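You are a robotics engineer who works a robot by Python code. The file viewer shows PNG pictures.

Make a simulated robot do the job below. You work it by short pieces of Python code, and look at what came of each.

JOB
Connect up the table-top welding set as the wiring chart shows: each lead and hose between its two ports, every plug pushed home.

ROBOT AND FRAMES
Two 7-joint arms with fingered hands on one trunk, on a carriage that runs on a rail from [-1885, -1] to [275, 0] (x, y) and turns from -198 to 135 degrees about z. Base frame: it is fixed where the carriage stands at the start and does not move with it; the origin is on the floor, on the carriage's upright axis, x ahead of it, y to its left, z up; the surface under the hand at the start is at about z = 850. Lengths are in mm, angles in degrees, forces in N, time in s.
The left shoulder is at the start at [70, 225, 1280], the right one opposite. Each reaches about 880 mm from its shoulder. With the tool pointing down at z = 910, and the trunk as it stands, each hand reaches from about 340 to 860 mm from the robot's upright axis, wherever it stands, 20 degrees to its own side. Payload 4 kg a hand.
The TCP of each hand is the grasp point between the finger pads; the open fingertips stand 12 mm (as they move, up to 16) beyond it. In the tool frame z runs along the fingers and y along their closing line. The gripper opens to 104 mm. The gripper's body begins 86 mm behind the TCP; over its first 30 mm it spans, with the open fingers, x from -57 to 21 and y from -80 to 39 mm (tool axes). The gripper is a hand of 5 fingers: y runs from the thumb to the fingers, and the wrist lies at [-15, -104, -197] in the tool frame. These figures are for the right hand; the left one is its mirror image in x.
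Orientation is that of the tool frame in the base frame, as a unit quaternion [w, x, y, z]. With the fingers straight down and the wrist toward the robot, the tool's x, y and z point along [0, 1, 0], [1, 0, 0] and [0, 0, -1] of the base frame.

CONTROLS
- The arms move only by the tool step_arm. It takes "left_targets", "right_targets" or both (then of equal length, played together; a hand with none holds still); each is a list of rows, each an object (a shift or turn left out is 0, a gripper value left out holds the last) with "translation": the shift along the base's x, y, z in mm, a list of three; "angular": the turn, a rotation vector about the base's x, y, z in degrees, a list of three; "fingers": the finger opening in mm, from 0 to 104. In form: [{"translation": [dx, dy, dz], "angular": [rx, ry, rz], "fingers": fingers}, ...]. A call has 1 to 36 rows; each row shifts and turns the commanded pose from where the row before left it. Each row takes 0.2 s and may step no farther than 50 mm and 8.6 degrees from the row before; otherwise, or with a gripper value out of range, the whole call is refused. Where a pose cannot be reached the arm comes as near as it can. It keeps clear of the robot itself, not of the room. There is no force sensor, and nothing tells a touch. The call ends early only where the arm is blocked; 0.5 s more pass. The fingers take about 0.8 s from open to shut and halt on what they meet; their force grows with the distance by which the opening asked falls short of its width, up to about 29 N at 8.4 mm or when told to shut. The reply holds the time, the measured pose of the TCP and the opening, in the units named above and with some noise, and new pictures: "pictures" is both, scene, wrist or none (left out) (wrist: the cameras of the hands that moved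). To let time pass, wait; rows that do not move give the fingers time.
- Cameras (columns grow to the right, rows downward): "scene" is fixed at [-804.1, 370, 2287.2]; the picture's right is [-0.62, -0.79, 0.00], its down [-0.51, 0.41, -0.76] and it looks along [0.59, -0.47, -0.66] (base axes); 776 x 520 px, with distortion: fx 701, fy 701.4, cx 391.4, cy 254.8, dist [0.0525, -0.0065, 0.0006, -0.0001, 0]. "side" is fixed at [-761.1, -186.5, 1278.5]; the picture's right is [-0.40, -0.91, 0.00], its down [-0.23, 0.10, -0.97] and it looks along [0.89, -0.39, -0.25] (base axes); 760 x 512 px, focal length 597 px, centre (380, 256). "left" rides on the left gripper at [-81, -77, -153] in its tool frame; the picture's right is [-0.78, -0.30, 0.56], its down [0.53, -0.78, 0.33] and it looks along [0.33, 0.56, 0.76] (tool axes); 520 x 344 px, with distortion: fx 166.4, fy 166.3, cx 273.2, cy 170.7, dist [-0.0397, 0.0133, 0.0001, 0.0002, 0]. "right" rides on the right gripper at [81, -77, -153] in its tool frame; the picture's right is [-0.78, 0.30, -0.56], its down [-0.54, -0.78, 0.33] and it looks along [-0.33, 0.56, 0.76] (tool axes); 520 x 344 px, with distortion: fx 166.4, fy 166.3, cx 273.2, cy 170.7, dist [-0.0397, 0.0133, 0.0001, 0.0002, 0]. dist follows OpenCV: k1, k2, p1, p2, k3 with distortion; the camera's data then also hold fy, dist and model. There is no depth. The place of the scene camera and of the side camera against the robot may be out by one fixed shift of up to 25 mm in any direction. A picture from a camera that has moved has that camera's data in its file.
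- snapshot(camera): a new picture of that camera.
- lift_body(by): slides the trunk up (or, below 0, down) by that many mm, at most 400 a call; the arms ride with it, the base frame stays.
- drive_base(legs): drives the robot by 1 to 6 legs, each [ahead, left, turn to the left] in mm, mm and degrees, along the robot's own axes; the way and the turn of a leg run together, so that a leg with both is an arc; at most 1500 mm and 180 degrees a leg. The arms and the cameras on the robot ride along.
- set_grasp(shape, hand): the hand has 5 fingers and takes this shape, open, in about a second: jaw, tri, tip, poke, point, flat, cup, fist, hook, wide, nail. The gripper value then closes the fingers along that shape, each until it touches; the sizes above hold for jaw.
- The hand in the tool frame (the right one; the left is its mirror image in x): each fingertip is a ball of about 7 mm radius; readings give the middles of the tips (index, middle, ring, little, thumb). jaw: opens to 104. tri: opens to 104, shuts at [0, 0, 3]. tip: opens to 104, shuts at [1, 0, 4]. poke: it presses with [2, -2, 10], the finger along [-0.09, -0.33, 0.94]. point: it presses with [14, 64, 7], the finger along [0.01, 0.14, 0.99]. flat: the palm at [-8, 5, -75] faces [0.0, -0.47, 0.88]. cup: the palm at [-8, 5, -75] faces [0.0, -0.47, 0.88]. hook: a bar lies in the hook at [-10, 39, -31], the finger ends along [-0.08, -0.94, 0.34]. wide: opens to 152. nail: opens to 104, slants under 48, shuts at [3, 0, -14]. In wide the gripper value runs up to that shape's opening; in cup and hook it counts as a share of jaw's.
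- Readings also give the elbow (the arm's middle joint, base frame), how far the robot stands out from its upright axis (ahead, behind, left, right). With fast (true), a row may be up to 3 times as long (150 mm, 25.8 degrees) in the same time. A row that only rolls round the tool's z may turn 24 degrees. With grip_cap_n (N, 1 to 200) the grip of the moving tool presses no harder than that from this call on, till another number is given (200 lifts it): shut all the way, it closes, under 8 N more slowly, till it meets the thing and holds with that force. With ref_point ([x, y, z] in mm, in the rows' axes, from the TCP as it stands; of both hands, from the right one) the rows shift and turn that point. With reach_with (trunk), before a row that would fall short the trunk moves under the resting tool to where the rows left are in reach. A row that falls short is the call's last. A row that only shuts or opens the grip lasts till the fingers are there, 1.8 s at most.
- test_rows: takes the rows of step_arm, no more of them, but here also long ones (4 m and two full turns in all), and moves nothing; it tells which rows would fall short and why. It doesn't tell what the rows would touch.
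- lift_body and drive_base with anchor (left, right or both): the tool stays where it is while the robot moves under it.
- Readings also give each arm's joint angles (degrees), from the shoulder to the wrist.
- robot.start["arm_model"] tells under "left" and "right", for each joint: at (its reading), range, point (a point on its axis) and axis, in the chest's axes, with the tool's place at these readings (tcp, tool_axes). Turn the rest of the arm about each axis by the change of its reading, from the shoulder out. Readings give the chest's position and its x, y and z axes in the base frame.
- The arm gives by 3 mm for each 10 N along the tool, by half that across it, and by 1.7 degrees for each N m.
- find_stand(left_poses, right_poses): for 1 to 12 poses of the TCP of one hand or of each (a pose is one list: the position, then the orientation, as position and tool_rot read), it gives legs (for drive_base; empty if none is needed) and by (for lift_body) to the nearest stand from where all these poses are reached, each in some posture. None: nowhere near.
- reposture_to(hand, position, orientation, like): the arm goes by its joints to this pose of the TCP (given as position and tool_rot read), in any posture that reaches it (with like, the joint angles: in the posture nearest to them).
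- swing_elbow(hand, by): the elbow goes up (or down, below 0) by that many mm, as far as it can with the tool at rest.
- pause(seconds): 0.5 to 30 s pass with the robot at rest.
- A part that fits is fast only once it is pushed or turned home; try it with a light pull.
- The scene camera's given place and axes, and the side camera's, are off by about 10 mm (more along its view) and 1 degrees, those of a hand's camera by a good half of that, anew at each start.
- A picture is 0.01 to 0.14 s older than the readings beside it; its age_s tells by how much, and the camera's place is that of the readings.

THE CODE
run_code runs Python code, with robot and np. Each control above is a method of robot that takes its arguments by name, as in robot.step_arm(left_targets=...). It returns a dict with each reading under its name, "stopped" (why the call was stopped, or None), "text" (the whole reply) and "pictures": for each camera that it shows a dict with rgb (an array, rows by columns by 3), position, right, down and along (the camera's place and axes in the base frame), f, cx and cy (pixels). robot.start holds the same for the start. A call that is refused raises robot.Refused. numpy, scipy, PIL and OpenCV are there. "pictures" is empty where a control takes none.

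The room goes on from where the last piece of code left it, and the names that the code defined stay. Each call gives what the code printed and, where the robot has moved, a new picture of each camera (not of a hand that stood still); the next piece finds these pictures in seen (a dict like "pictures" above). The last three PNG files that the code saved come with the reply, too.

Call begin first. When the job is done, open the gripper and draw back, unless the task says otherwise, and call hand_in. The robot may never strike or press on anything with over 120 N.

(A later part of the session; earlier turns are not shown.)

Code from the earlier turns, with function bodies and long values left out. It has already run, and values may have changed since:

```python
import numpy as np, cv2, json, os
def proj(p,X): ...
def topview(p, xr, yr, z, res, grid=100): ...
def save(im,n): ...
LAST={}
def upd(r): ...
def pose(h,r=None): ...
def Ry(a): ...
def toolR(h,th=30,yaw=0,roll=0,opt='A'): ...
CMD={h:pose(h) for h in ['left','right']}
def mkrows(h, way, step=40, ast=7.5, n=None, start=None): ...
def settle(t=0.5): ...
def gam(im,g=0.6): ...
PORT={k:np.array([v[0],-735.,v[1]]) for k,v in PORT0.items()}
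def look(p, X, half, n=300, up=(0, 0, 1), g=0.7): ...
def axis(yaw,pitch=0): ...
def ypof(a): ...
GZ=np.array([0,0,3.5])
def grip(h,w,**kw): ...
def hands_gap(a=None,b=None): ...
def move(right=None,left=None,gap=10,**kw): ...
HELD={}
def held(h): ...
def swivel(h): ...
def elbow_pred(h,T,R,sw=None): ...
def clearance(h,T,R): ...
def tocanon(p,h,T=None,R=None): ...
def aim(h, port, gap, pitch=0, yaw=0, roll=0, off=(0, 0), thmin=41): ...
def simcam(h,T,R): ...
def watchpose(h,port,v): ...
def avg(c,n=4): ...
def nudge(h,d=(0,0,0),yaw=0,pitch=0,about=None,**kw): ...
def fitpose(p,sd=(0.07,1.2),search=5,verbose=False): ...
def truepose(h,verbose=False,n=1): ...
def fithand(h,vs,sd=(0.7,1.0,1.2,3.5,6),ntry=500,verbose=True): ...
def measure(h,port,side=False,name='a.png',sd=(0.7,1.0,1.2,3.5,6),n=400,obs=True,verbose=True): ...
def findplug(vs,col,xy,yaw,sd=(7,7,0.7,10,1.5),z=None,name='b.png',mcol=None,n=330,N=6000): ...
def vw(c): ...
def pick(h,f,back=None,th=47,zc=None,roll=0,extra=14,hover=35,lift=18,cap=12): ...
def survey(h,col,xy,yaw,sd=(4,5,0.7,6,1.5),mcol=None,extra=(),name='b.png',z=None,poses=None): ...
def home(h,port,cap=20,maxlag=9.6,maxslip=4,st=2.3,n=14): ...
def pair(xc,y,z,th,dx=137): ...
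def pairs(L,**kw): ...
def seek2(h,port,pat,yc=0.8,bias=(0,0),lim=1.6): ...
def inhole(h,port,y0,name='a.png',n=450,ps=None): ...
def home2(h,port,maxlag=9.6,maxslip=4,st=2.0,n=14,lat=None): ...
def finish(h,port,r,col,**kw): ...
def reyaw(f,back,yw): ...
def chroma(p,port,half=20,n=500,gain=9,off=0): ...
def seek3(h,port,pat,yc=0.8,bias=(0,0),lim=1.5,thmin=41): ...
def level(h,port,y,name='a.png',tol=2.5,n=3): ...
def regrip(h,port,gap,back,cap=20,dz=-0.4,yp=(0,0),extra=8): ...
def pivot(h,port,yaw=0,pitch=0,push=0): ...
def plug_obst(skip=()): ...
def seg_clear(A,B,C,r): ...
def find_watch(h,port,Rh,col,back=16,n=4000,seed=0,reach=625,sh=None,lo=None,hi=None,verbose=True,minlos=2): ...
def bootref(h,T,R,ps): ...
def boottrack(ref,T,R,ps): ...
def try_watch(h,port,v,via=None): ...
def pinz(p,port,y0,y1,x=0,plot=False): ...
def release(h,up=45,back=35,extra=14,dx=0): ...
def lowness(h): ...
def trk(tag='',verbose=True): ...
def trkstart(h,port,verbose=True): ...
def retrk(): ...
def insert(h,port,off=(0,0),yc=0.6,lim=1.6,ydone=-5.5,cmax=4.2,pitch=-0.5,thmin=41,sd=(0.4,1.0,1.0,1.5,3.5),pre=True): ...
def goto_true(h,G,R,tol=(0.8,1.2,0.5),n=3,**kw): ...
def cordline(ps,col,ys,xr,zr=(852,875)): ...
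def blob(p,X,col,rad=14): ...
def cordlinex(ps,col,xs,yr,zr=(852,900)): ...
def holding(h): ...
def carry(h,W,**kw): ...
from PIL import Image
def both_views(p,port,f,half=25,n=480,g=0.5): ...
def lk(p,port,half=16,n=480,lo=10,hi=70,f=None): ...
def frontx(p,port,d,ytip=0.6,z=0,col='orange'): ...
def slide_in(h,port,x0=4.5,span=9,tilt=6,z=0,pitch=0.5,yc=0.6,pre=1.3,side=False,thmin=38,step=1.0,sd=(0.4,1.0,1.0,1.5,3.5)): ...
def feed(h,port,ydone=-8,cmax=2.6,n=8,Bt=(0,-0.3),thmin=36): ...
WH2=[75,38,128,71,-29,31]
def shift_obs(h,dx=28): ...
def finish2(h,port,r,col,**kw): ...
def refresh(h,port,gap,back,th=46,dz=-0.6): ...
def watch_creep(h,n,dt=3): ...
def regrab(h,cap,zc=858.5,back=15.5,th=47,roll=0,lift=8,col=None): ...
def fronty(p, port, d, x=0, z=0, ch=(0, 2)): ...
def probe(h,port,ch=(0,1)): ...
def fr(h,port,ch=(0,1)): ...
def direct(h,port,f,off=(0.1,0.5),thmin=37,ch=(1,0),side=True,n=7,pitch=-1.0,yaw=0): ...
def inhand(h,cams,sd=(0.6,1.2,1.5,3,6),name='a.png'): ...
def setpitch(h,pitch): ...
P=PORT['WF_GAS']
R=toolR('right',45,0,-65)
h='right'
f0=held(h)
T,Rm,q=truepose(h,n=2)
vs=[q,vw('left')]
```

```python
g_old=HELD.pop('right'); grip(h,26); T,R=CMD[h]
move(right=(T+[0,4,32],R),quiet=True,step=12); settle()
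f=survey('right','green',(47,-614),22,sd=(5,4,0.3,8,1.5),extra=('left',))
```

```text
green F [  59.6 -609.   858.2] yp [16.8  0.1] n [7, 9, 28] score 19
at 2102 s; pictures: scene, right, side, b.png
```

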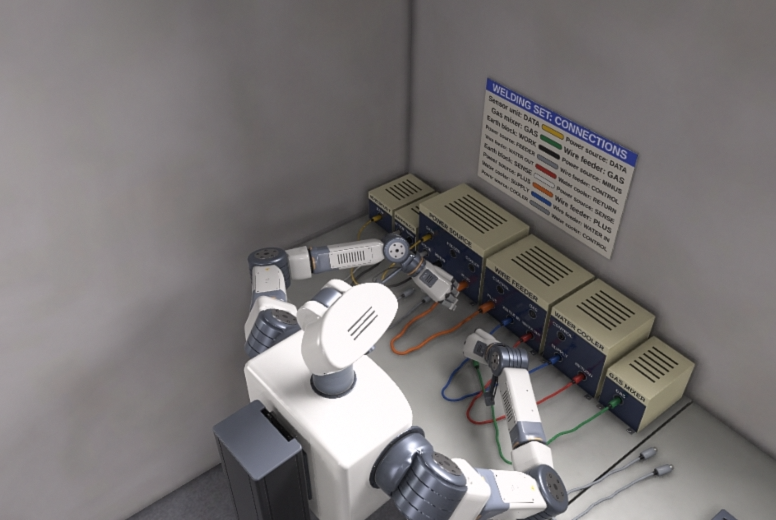

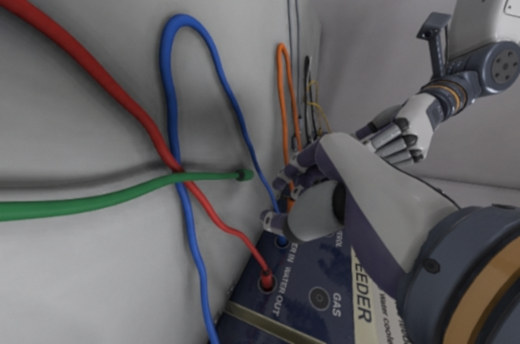

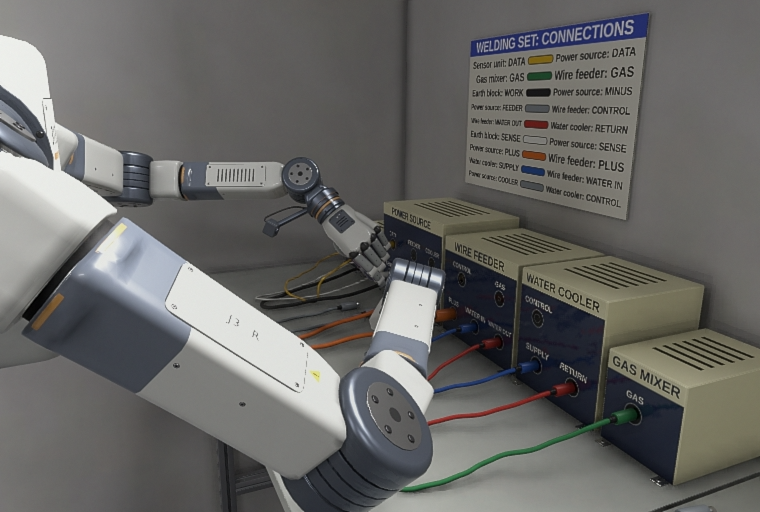

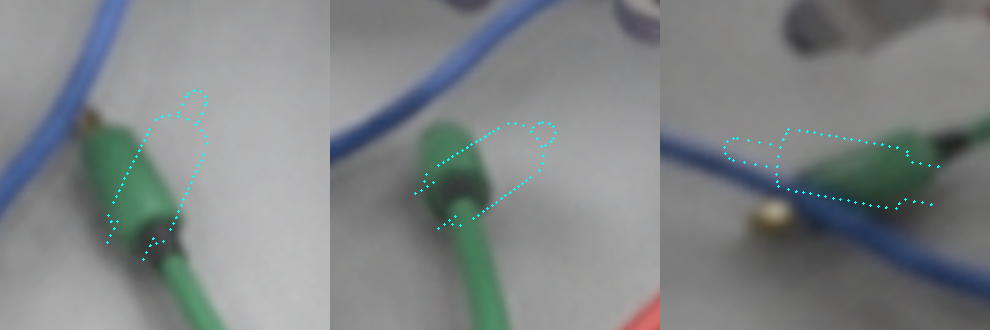

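```python
vs=LAST['vs']
f=findplug(vs,'green',(75,-600),45,sd=(6,6,1.0,10,3))
save(gam(topview(vs[0],(-120,160),(-720,-440),856,0.4,50),0.8),'a.png')
```

```text
green F [  69.6 -594.8  858.4] yp [60.6 -5. ] n [52, 41, 48] score 75
at 2102 s; pictures: b.png, a.png
```

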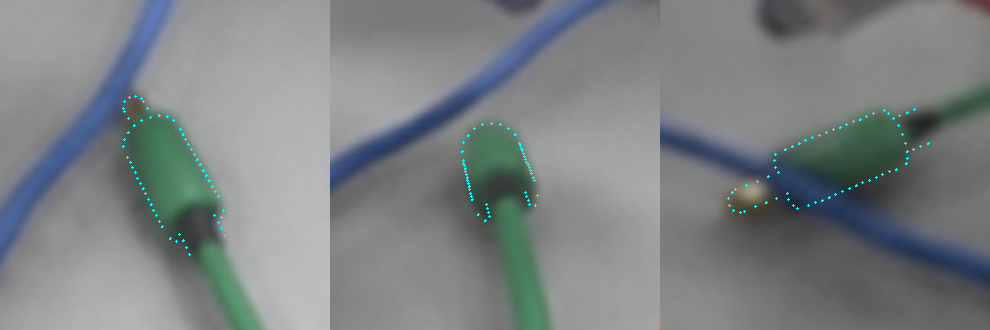

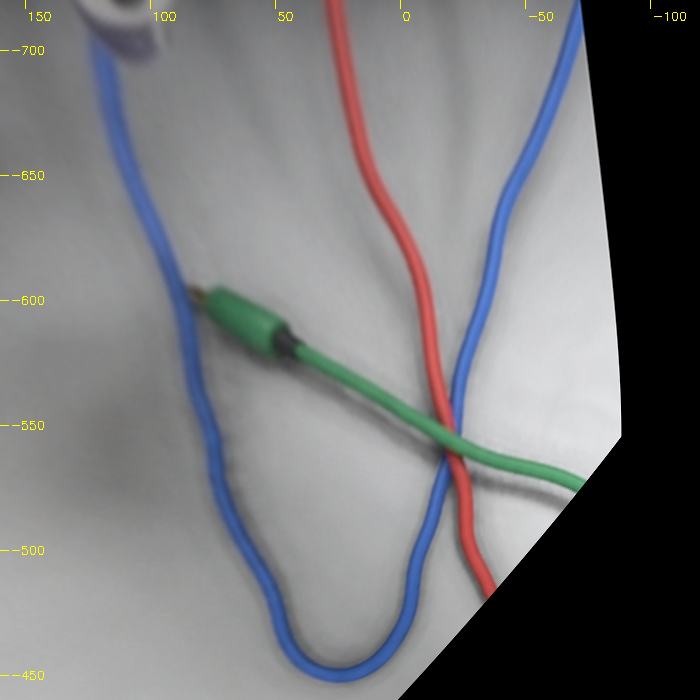

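```python
yw=58
R=toolR('right',47,yw); G=f['F']-axis(60.6)*19; G[2]=858.4; T=G-R@GZ
rows,_=mkrows('right',[(T+[0,0,35],R),(T,R)]); t=robot.test_rows(right_targets=rows); print(t['text'][:300])
print(hands_gap((T,R),CMD['left']),hands_gap((T+[0,0,35],R),CMD['left']),clearance('right',T,R)[:3])
for v in (WH2,[40,25,135,76,-33,40],[20,15,140,80,-35,45]):
    print(v,try_watch('right','WF_GAS',v)); q=simcam('left',*watchpose('right','WF_GAS',v)); print(q['position']-P,proj(q,P))
    Rr=toolR('right',45,0,-50); print(hands_gap((P+[0,18,0]-Rr@GZ,Rr),watchpose('right','WF_GAS',v)),hands_gap((T+[0,0,35],R),watchpose('right','WF_GAS',v)))
```

```text
every row is in reach
right fingertips at the last pose, as now bent (base frame): [[65.0, -570.0, 858.0], [26.0, -574.0, 899.0], [28.0, -579.0, 917.0], [31.0, -582.0, 930.0], [43.0, -604.0, 858.0]]
(np.float64(98.7), 'lilk', 'idxk') (np.float64(78.3), 'lilk', 'idxk') [(np.float64(23.6), 'idxk', 'table'), (np.float64(29.0), 'cam', 'table'), (np.float64(30.7), 'midk', 'table')]
[75, 38, 128, 71, -29, 31] (True, 'every row is in reach\nleft fingertips at the last pose, as now bent (base frame): [[80.0, -704.0, 1110.0], [133.0, -680.0, 1118.0], [145.0, -685.0, 1132.0], [154.0, -687.0, 1142.0], [115.0, -722.0, 10')
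[198.8 149.6  71.4] [391.4 195. ]
(np.float64(70.2), 'idxk', 'tip') (np.float64(148.7), 'lilk', 'cam')
[40, 25, 135, 76, -33, 40] (True, 'every row is in reach\nleft fingertips at the last pose, as now bent (base frame): [[47.0, -717.0, 1121.0], [101.0, -694.0, 1120.0], [115.0, -699.0, 1132.0], [125.0, -702.0, 1140.0], [77.0, -735.0, 109')
[154.6 135.7  60.2] [422.3 227.7]
(np.float64(59.3), 'ringk', 'tip') (np.float64(105.7), 'lilk', 'cam')
[20, 15, 140, 80, -35, 45] (True, 'every row is in reach\nleft fingertips at the last pose, as now bent (base frame): [[29.0, -727.0, 1127.0], [82.0, -704.0, 1121.0], [98.0, -709.0, 1131.0], [108.0, -711.0, 1139.0], [56.0, -745.0, 1095.')
[125.1 127.5  54.7] [445.8 255.4]
(np.float64(53.8), 'mcp', 'tip') (np.float64(80.0), 'lilk', 'cam')
at 2102 s; pictures: scene, side
```

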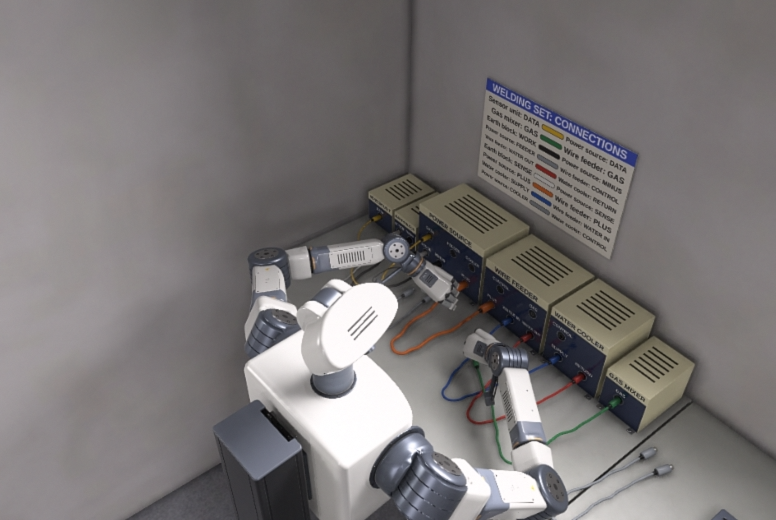

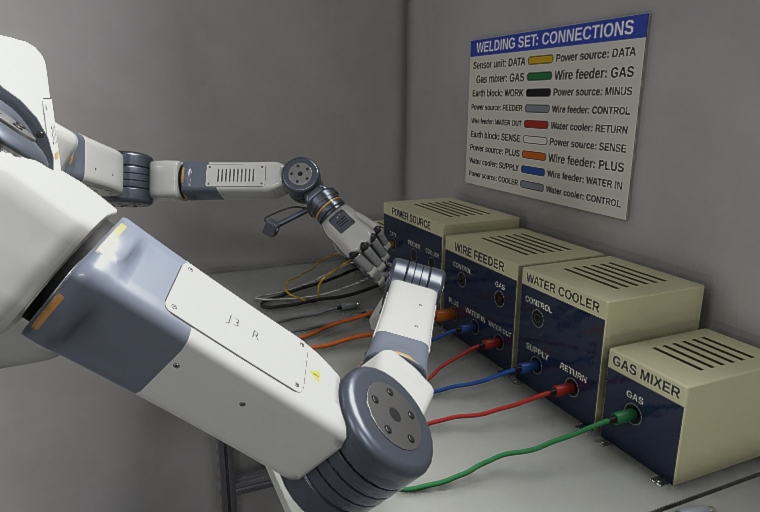

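```python
f['yp']=np.array([60.,-3.])
pick('right',f,back=19,cap=12,th=45,zc=858.4,extra=11,lift=0.5); settle(0.6)
T,R=CMD['right']; move(right=[(T-axis(60)*8+[0,0,2],R),(T-axis(60)*20+[0,0,8],R)],quiet=True,step=5); settle()
print(holding('right'),LAST['right_width'])
fh=inhand('right',['left'])
```

```text
right pick err [ 0.2 -0.1  0.1] w 14.8 [0.5, 13.6, 4.4] [0.0, -13.6, 1.8]
True 14.5
right prior [ 0.2 -0.9 18.9  0.  -4.8] fit [-0.7 -0.3 19.6 -0.6 -6.2] n [48, 20]
  world F [  51.6 -586.4  866.7] [59.5 -6.5] pinch [  35.2 -575.9  866.8] lowness (-2.1, 19.8)
at 2112 s; pictures: scene, right, side, a.png
```

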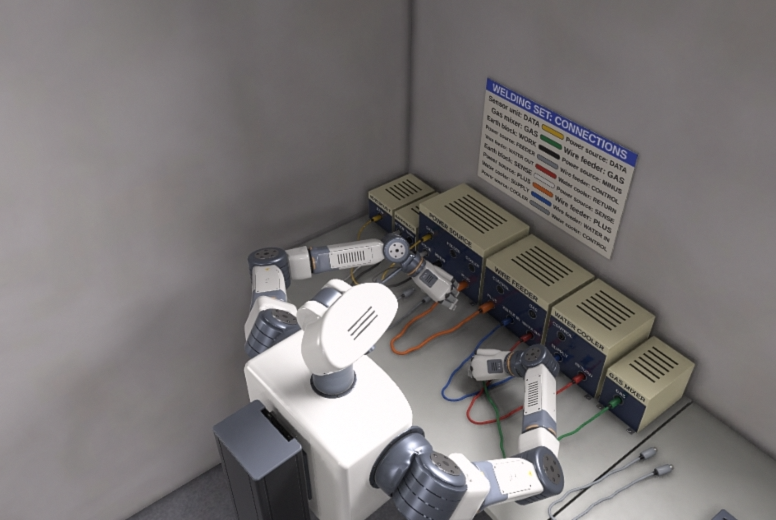

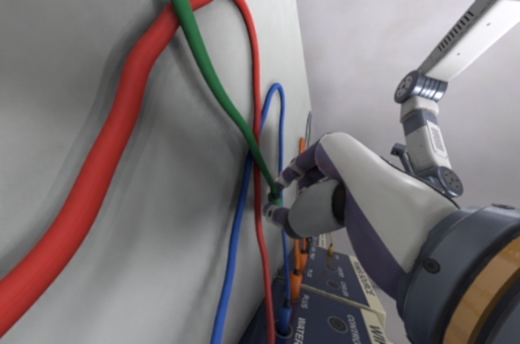

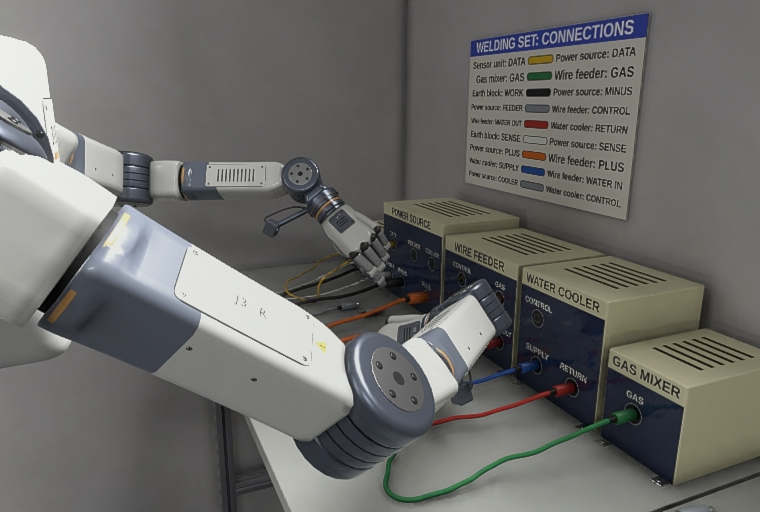

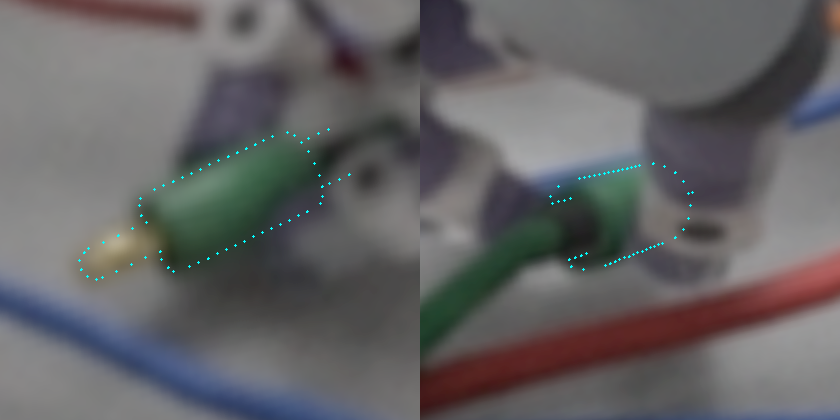

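```python
W2=[40,25,135,76,-33,40]; port='WF_GAS'
move(left=watchpose('right',port,W2),step=35,quiet=True)
Ta,Ra=aim('right',port,12,roll=-50)
W=[(np.array([32,-605,903.]),toolR('right',47,38,-10)),(np.array([27,-655,948.]),toolR('right',50,14,-34)),(Ta,Ra)]
carry('right',[W],step=16,ast=6); settle()
def creep(h,port,n=3,dt=1.0,**kw):
    for k in range(n):
        if not holding(h): print('lost'); return
        t=LAST.get('time',LAST.get('t')); f=measure(h,port,verbose=False,name='a.png' if k==n-1 else None,**kw); g=HELD[h]
        print('   t',t,'low,back',lowness(h),'in-hand yaw,pitch',np.round(ypof(toolR(h,45)@g['a']),1))
        if k<n-1: upd(robot.pause(seconds=dt))
    return f
f=creep('right',port,n=3,sd=(0.7,1.0,1.2,4,8))
```

```text
tip-port [0.8 9.8 8.1] yaw,pitch [-0.4  8.1] theta 63.0 marks [10, 28] w 12.5
   t 2118.1 low,back (-3.2, 20.5) in-hand yaw,pitch [ 5.4 -0.6]
tip-port [-0.2  9.9 10.3] yaw,pitch [-0.2  8.4] theta 62.9 marks [10, 29] w 12.5
   t 2120.3 low,back (-5.1, 20.7) in-hand yaw,pitch [ 5.7 -0.5]
lost
at 2122 s; pictures: scene, right, left, side
```

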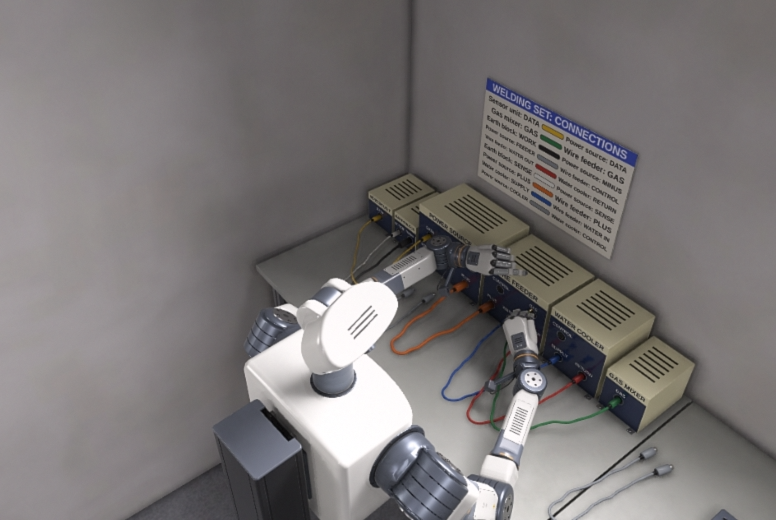

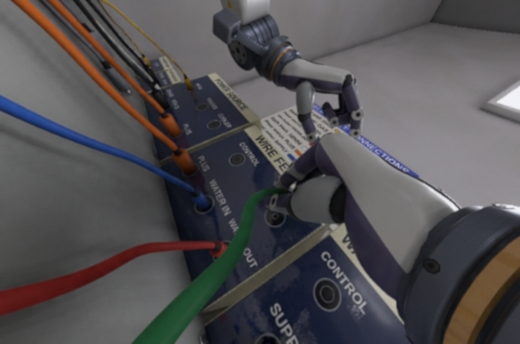

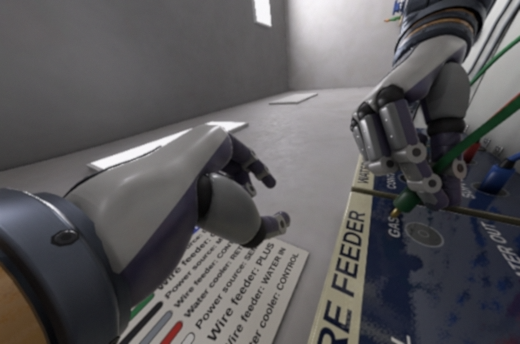

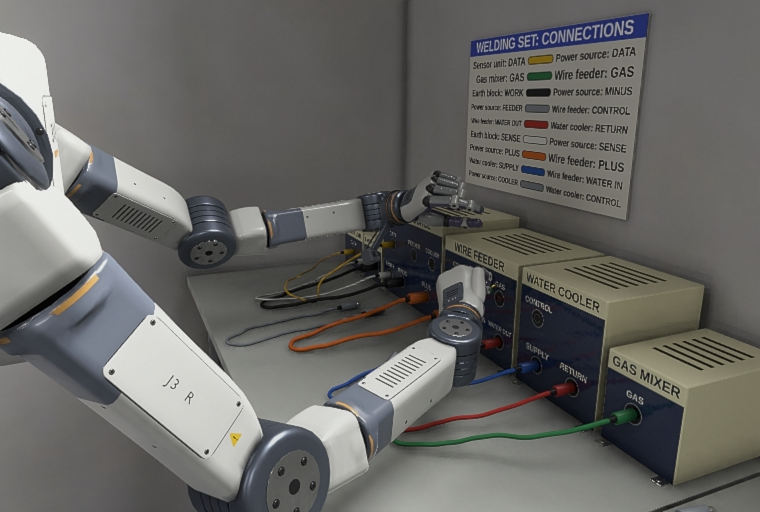

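```python
T,R,q=truepose('right',n=3); pl=fitpose(avg('left',3))[0]; q['nomask']=True
c=T+R@GZ
print(LAST['right_fingertips'],LAST['right_width'],c-P)
save(np.hstack([look(p,c+[0,-5,8],55,520)[0] for p in (pl,q,vw('side'))]),'a.png')
```

```text
[[0.4, 7.4, 3.9], [-8.9, -2.6, -47.0], [-25.6, -7.4, -55.6], [-36.0, -8.2, -62.0], [-1.5, -3.6, 3.9]] 0.1 [ 3.2 44.2  1.2]
at 2122 s; pictures: a.png
```

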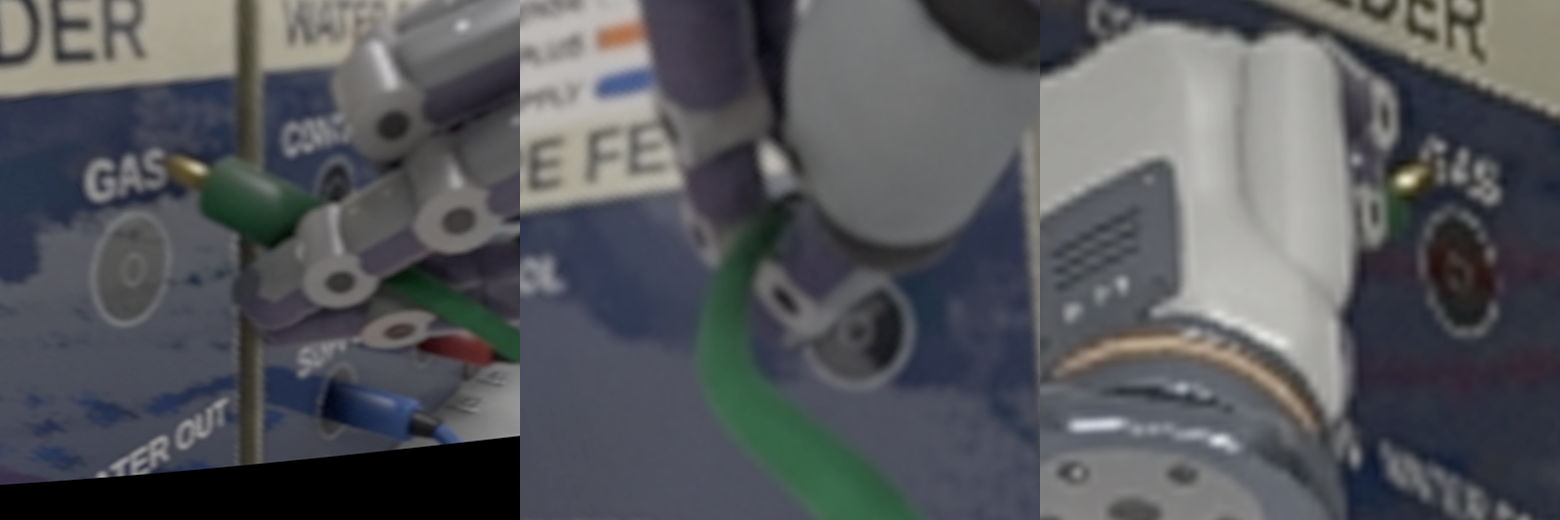

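```python
R=toolR('right',45,45); T=np.array([27,-596,861.5])-R@GZ
move(right=[(np.array([27,-655,945.]),toolR('right',48,14,-30)),(np.array([28,-610,895.]),toolR('right',46,36,-6)),(T+[0,0,8],R)],quiet=True,step=14,ast=5); settle()
move(right=(T,R),quiet=True,step=4); settle()
T_,R_,q=truepose('right',n=2); q['nomask']=True; c=T_+R_@GZ; im1=look(q,c,50,420)[0]
for w in (8,16,26): grip('right',w)
settle(0.6); HELD.pop('right')
q2=vw('right'); q2['nomask']=True
save(np.hstack([im1,look(q2,c,50,420)[0]]),'a.png')
```

```text
at 2140 s; pictures: scene, right, side, a.png
```

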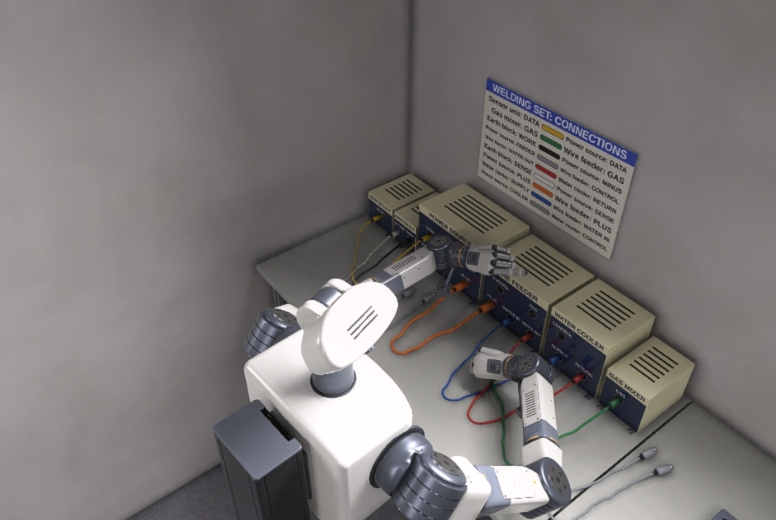

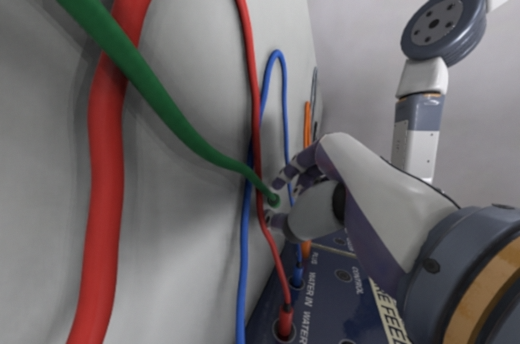

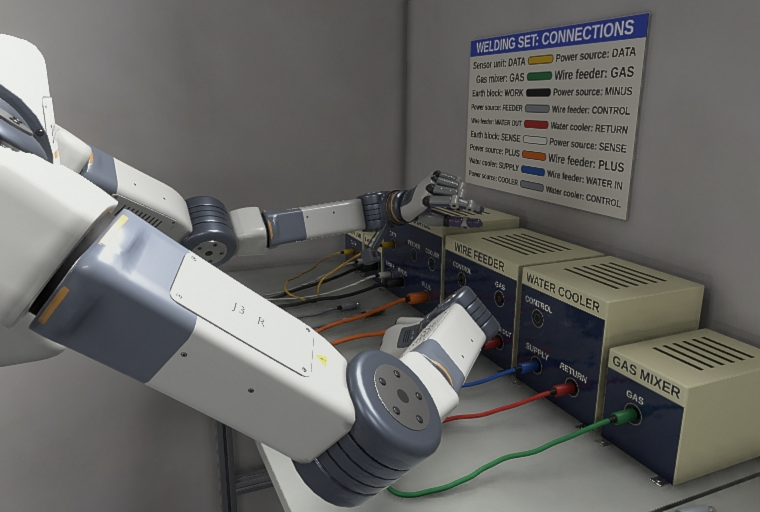

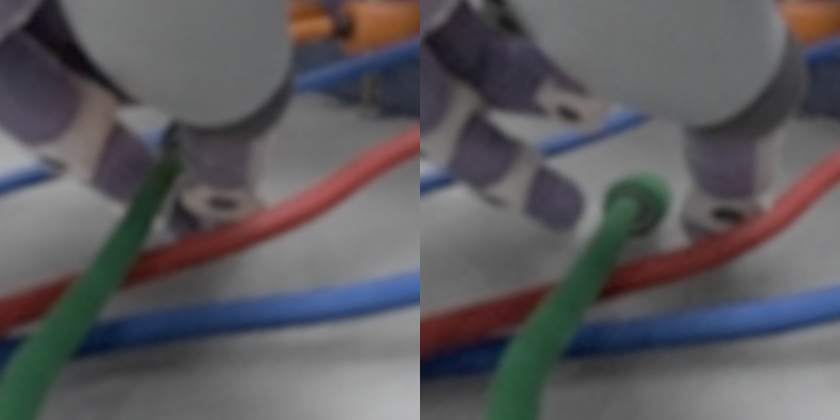

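```python
T,R=CMD['right']; move(right=(T+[0,4,34],R),quiet=True,step=12); settle()
Lside=(np.array([175,-625,935.]),toolR('left',42,0,12))
print(clearance('left',*Lside)[:2])
move(left=[(np.array([185,-640,1010.]),toolR('left',55,-12,22)),Lside],quiet=True,step=35); settle()
f=survey('right','green',(50,-612),52,sd=(8,8,1.2,10,4),extra=('left',),poses=[((25,0,80),28,25),((0,0,45),45,45)])
```

```text
[(np.float64(100.0), 'cam', 'table'), (np.float64(100.3), 'thb', 'table')]
green F [  48.  -606.9  859. ] yp [63.2 -7.6] n [51, 38, 48] score 74
at 2148 s; pictures: scene, right, left, side, b.png
```

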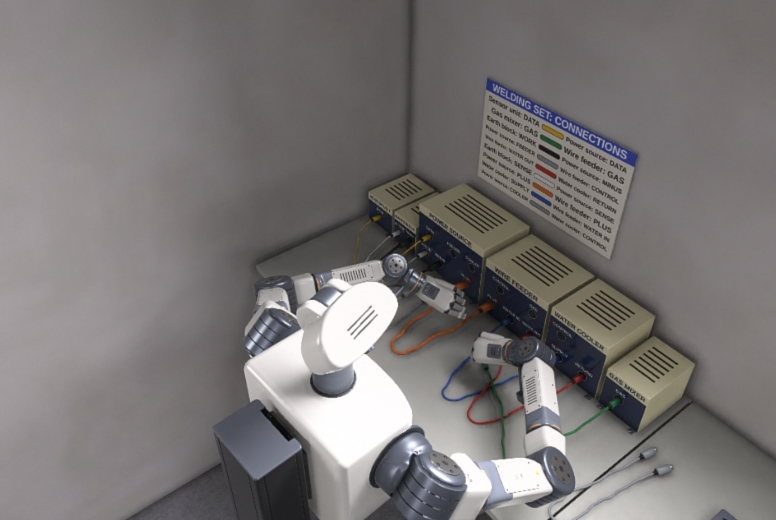

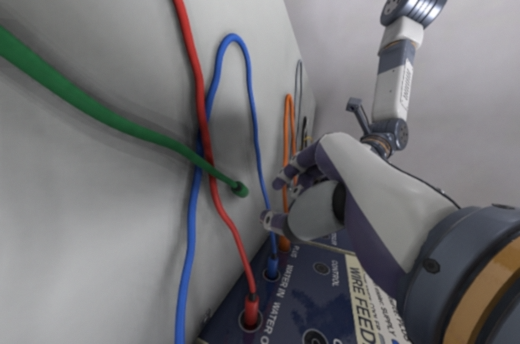

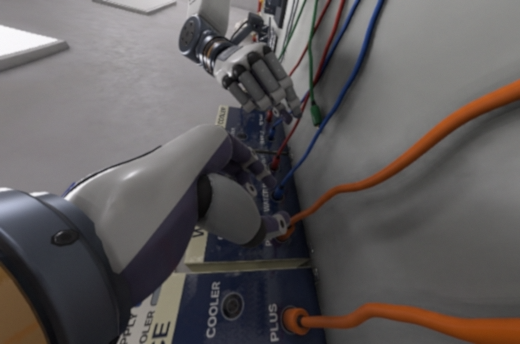

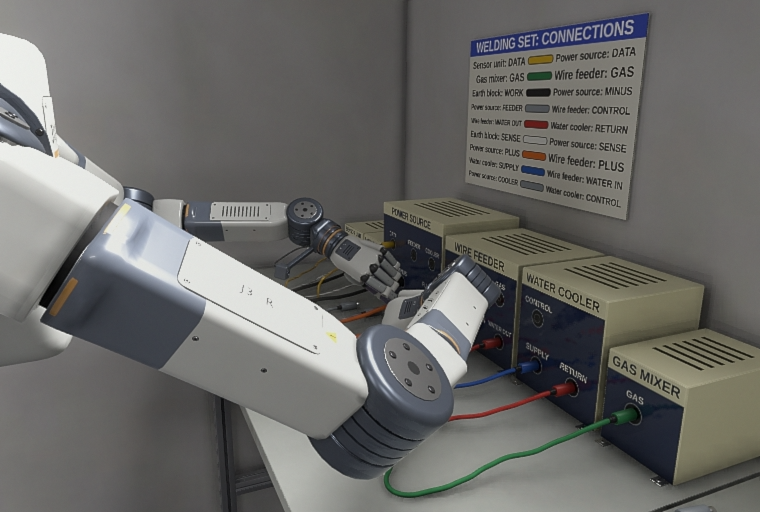

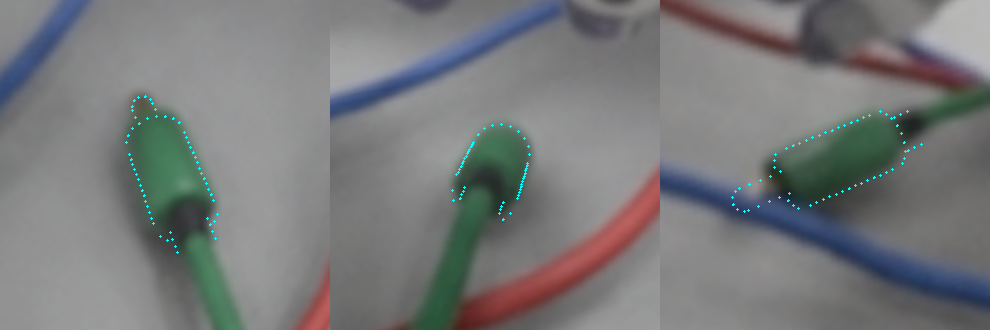

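```python
def slide_r(h,port,roll,x0=3.2,span=7,tilt=5,z=0,yc=0.6,pre=1.3,step=1.0,sd=(0.4,1.0,1.0,1.5,3.5),f=None,off=(0,0),side=False,lomax=2.8):
    sg=1 if h=='right' else -1; M=Ry(roll); u=M[:,0]*sg; w=M[:,2]; o=np.array([off[0],0,off[1]])+w*z
    yw,pt=ypof(M@axis(sg*tilt,0.3))
    f=f or measure(h,port,sd=(0.7,1.0,1.2,4,8),name=None,side=side,verbose=False)
    nudge(h,o+u*x0+[0,4.0,0]-f['tip'],yaw=yw-f['yp'][0],pitch=pt-f['yp'][1],margin=-14)
    f=measure(h,port,sd=sd,side=side,verbose=False); lo=lowness(h); print('   lowness,back',lo,'in-hand',np.round(ypof(toolR(h,45)@HELD[h]['a']),1))
    if abs(lo[0])>lomax: return 'low',None
    trkstart(h,port,verbose=False); r=trk(verbose=False)
    for k in range(2):
        e=o+u*x0-r['tip']; e[1]=min(2.0-r['y'],0)
        if k and abs(e@u)<0.8 and abs(e@w)<0.5: break
        nudge(h,e,margin=-14); r=trk(verbose=False)
    c0=r['lag'][1]+r['slip'][1]; ycon=None
    def show(): print('    y %.1f c %.1f'%(r['y'],c),'hand u,w %.1f %.1f'%(r['tip']@u,r['tip']@w),'boot %.1f %.1f'%(r['B']@u,r['B']@w),'slip u,y,w %.1f %.1f %.1f'%(r['slip']@u,r['slip'][1],r['slip']@w),r['c'])
    st=max(r['y']-(yc-0.8),1.0)
    for k in range(5):
        nudge(h,np.array([0,-st,0])+w*np.clip(((o-r['tip'])@w)*0.5,-.5,.5),margin=-14); r=trk(verbose=False); c=r['lag'][1]+r['slip'][1]-c0; st=1.0; show()
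        if not holding(h): return 'lost',r
        if r['y']<-2.2: return 'in',r
        if c>pre-0.2 and r['y']<yc+1.5: ycon=r['y']; break
    if ycon is None: ycon=r['y']
    s0=r['slip']@u
    for k in range(int(span/step)):
        nudge(h,-u*step+[0,float(np.clip((c-pre)*0.7,-1.0,0.5)),0]+w*float(np.clip(((o-r['tip'])@w)*0.3,-0.4,0.4)),margin=-14); r=trk(verbose=False); c=r['lag'][1]+r['slip'][1]-c0; show()
        if not holding(h): return 'lost',r
        if r['y']<min(ycon-1.8,-1.5): return 'in',r
        if abs(r['slip']@u-s0)>1.7: return 'caught',r
        if abs(r['slip']@w)>2.5: return 'pitch',r
    return 'none',r
f['yp']=np.array([61.5,-7.])
pick('right',f,back=18.5,cap=12,th=45,zc=860.8,extra=11,lift=0.3); settle(0.6)
T,R=CMD['right']; move(right=(T+[0,0,4],R),quiet=True,step=4); settle()
fh=inhand('right',['left'],sd=(0.6,1.2,1.5,3,4))
```

```text
right pick err [ 0.7 -0.2  0.6] w 5.7 [0.6, 10.2, 5.5] [0.4, -14.4, 3.0]
right prior [-2.1 -2.4 17.9  0.  -7.2] fit [-2.8 -1.7 18.6 -1.8 -7.4] n [45, 20]
  world F [  46.9 -610.5  863.5] [59.9 -7.8] pinch [  32.3 -598.8  865.2] lowness (-1.6, 18.3)
at 2155 s; pictures: scene, right, side, a.png
```

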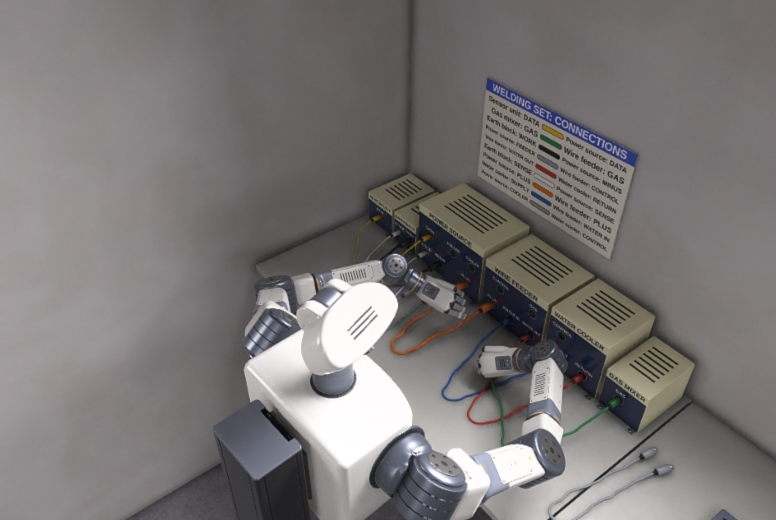

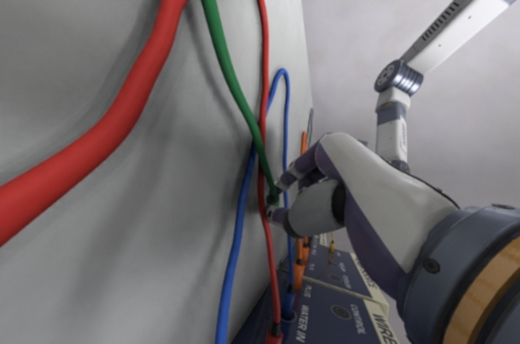

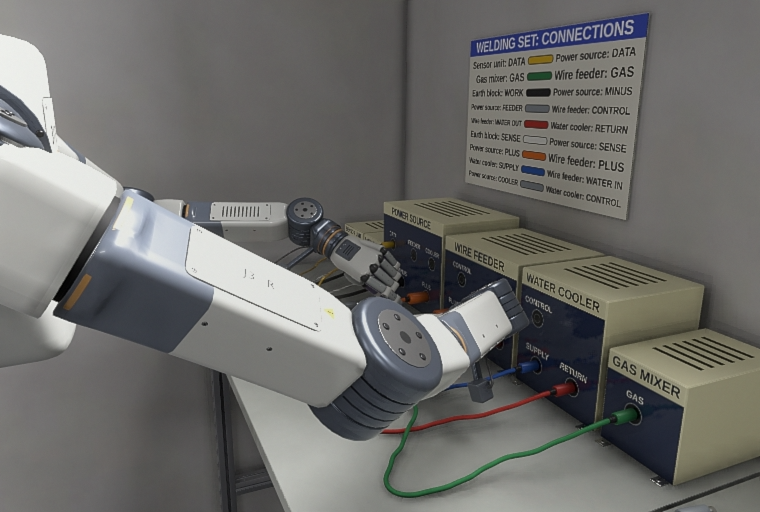

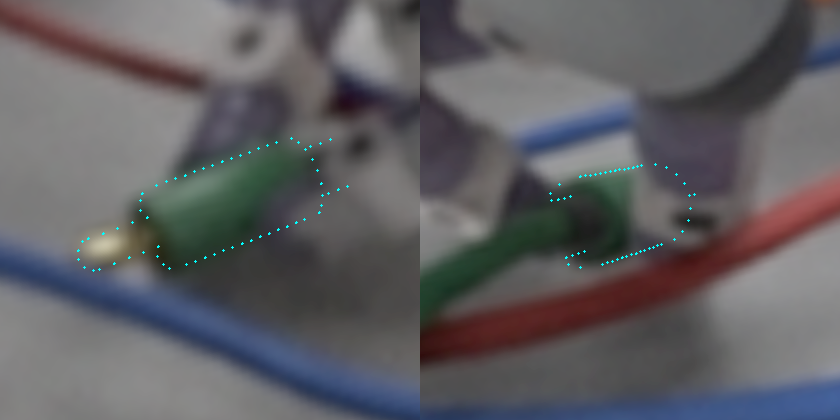

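```python
def wc(h,cams,n,dt=2.5):
    for k in range(n):
        T,Rm,q=truepose(h,n=2)
        if not holding(h): print('lost'); break
        fithand(h,[tocanon(p,h,T,Rm) for p in [vw(c) for c in cams]+[q]],(0.5,0.8,0.8,2,3),verbose=False); g=HELD[h]
        ft=LAST[h+'_fingertips']; lo=lowness(h); print(round(LAST.get('time',LAST.get('t',0)),1),lo,np.round(ypof(toolR(h,45)@g['a']),1),ft[0],ft[4],LAST[h+'_width'])
        if abs(lo[0])>3: break
        upd(robot.pause(seconds=dt))
wc('right',['left'],7)
```

```text
2155.1 (-1.7, 18.4) [-2.1 -7.2] [0.6, 10.2, 5.5] [0.4, -14.4, 3.0] 5.7
2157.6 (-1.6, 18.3) [-2.1 -7.5] [0.6, 10.2, 5.5] [0.4, -14.4, 3.0] 5.7
2160.1 (-1.5, 18.2) [-1.6 -6.9] [0.6, 10.2, 5.5] [0.4, -14.4, 3.0] 5.7
2162.6 (-1.7, 18.1) [-1.6 -7.7] [0.5, 9.1, 6.0] [0.4, -14.4, 3.0] 5.3
2165.1 (-1.6, 17.8) [-1.2 -7.8] [0.5, 9.1, 6.0] [0.4, -14.4, 3.0] 5.3
2167.6 (-1.6, 18.1) [-1.3 -7.3] [0.5, 9.1, 6.0] [0.4, -14.4, 3.0] 5.3
2170.1 (-1.6, 18.0) [-0.7 -7.4] [0.5, 9.1, 6.0] [0.4, -14.4, 3.0] 5.3
at 2173 s; pictures: scene, side
```

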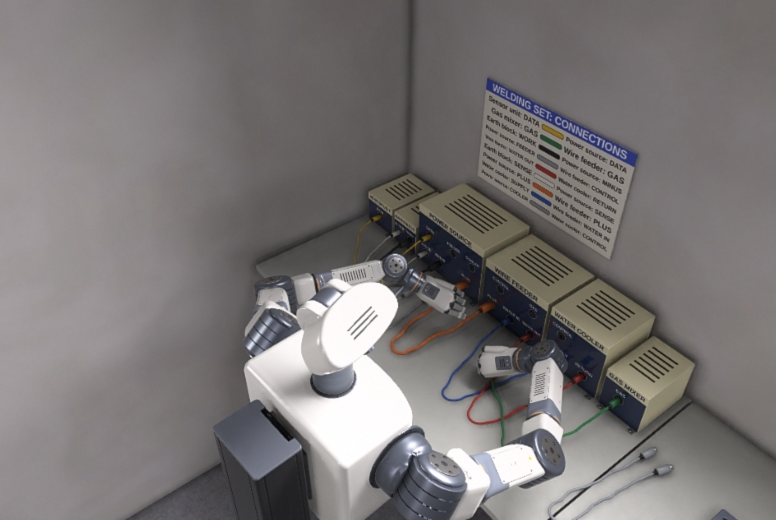

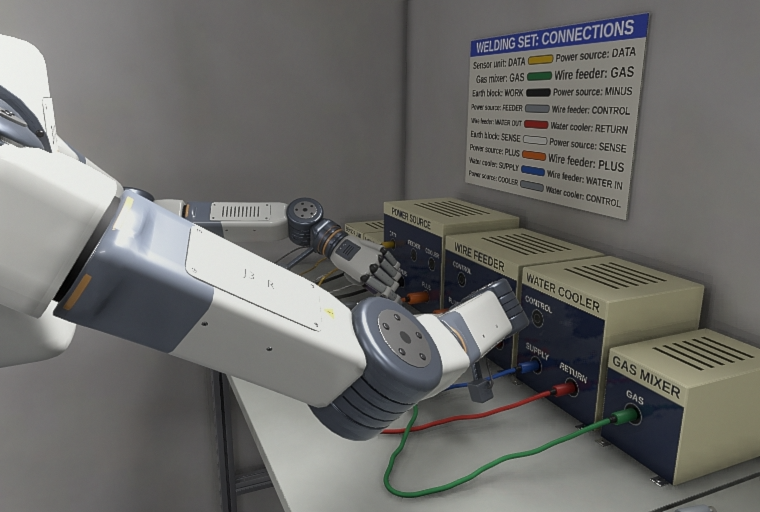

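```python
move(left=[(np.array([185,-640,1010.]),toolR('left',55,-12,22)),watchpose('right',port,W2)],step=35,quiet=True)
ROLL=-48
Ta,Ra=aim('right',port,11,roll=ROLL)
W=[(np.array([31,-612,903.]),toolR('right',47,40,-10)),(np.array([27,-658,948.]),toolR('right',50,14,-32)),(Ta,Ra)]
carry('right',[W],step=16,ast=6); settle()
f=creep('right',port,n=2,dt=0.5,sd=(0.7,1.0,1.2,4,6)); print(LAST['right_fingertips'])
```

```text
tip-port [0.7 5.7 5.8] yaw,pitch [-2.5  4. ] theta 63.1 marks [7, 29] w 4.1
   t 2178.8 low,back (-2.8, 19.8) in-hand yaw,pitch [ 0.5 -2.6]
tip-port [0.5 5.2 6.5] yaw,pitch [-2.   4.8] theta 63.1 marks [8, 29] w 4.1
   t 2179.9 low,back (-3.3, 20.3) in-hand yaw,pitch [ 1.4 -2.5]
[[0.5, 9.1, 6.0], [-8.2, -1.5, -59.8], [-25.2, -4.3, -66.1], [-36.5, -6.2, -71.0], [0.4, -14.4, 3.0]]
at 2180 s; pictures: scene, right, left, side, a.png
```

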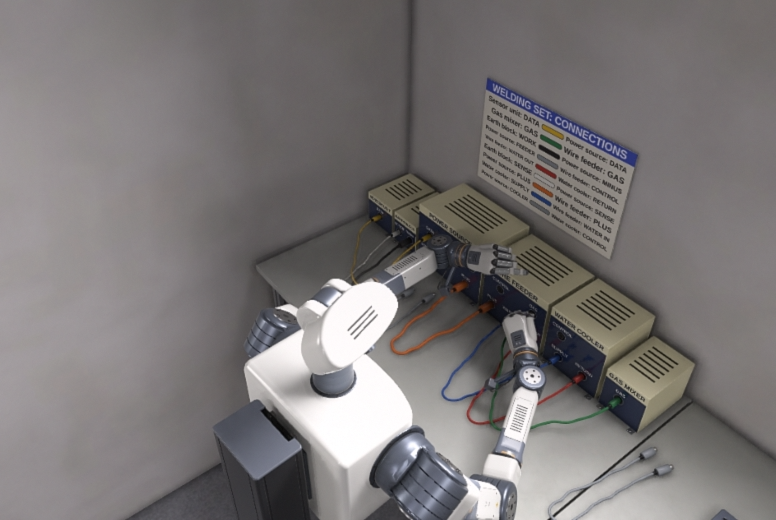

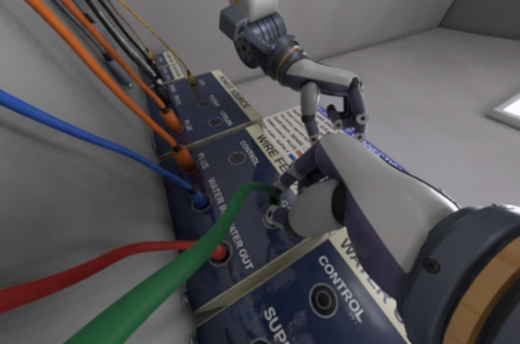

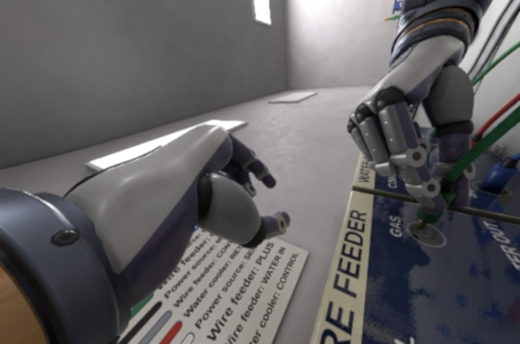

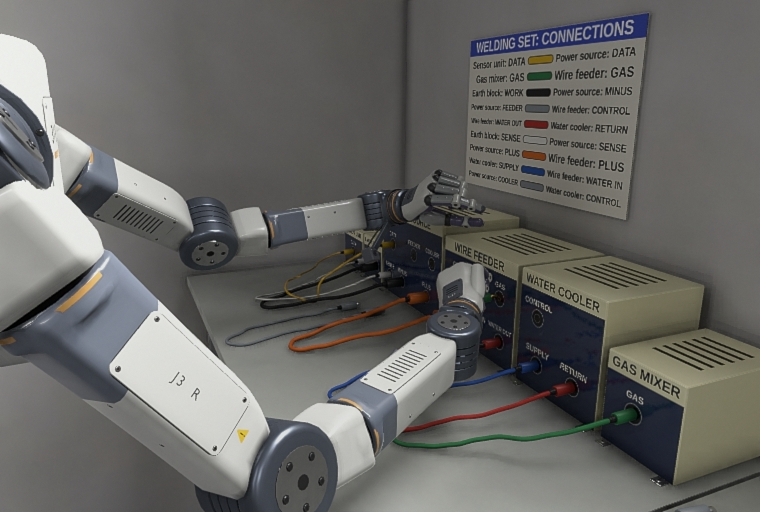

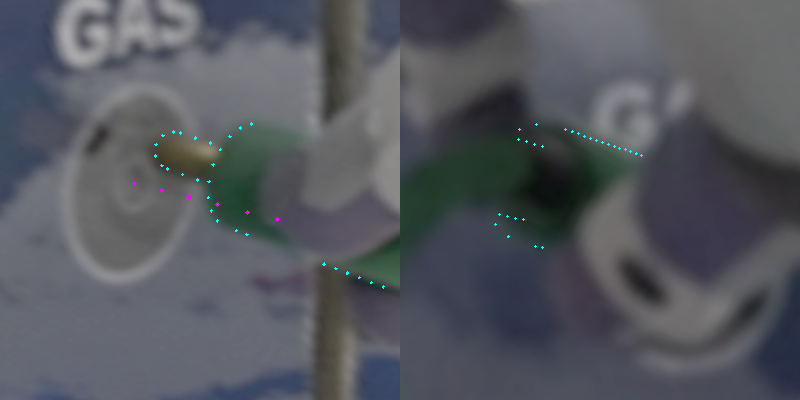

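```python
h='right'; IM=[]
def ms(sd=(0.5,1.0,1.0,2,3)):
    f=measure(h,port,sd=sd,verbose=False,name='a.png'); IM.append(np.array(Image.open('a.png'))[:,:400]); print('   t',LAST.get('time',LAST.get('t')),lowness(h),np.round(ypof(toolR(h,45)@HELD[h]['a']),1),'cmd lag',np.round(pose(h)[0]-CMD[h][0],1)); return f
if holding(h):
    f=ms()
    if holding(h) and lowness(h)[0]>-4.8:
        nudge(h,np.array([0.2,2.0,-0.4])-f['tip'],yaw=-f['yp'][0],pitch=-f['yp'][1]-1,margin=-14); f=ms()
        if holding(h):
            e=np.array([0.1,-2.5,-0.2])-f['tip']; 
            T,R=CMD[h]; move(right=[(T+[e[0],-0.5,e[2]],R),(T+e,R)],quiet=True,test=False,margin=-14); settle(); f=ms((0.5,1.5,1.0,2,3))
print(holding(h))
if IM: save(np.hstack(IM),'b.png')
```

```text
tip-port [-0.1  5.3  6.2] yaw,pitch [-2.5  4.2] theta 63.1 marks [8, 29] w 4.1
   t 2179.9 (-3.5, 20.3) [ 0.6 -2.5] cmd lag [ 1.7 -1.7 -0.3]
tip-port [-0.4  2.6 -0.9] yaw,pitch [ 0.6 -1.8] theta 57.1 marks [7, 25] w 2.0
   t 2181.4 (-3.7, 22.2) [ 0.4 -3.2] cmd lag [-0.4 -2.8 -1.1]
False
at 2182 s; pictures: scene, right, side, a.png, b.png
```

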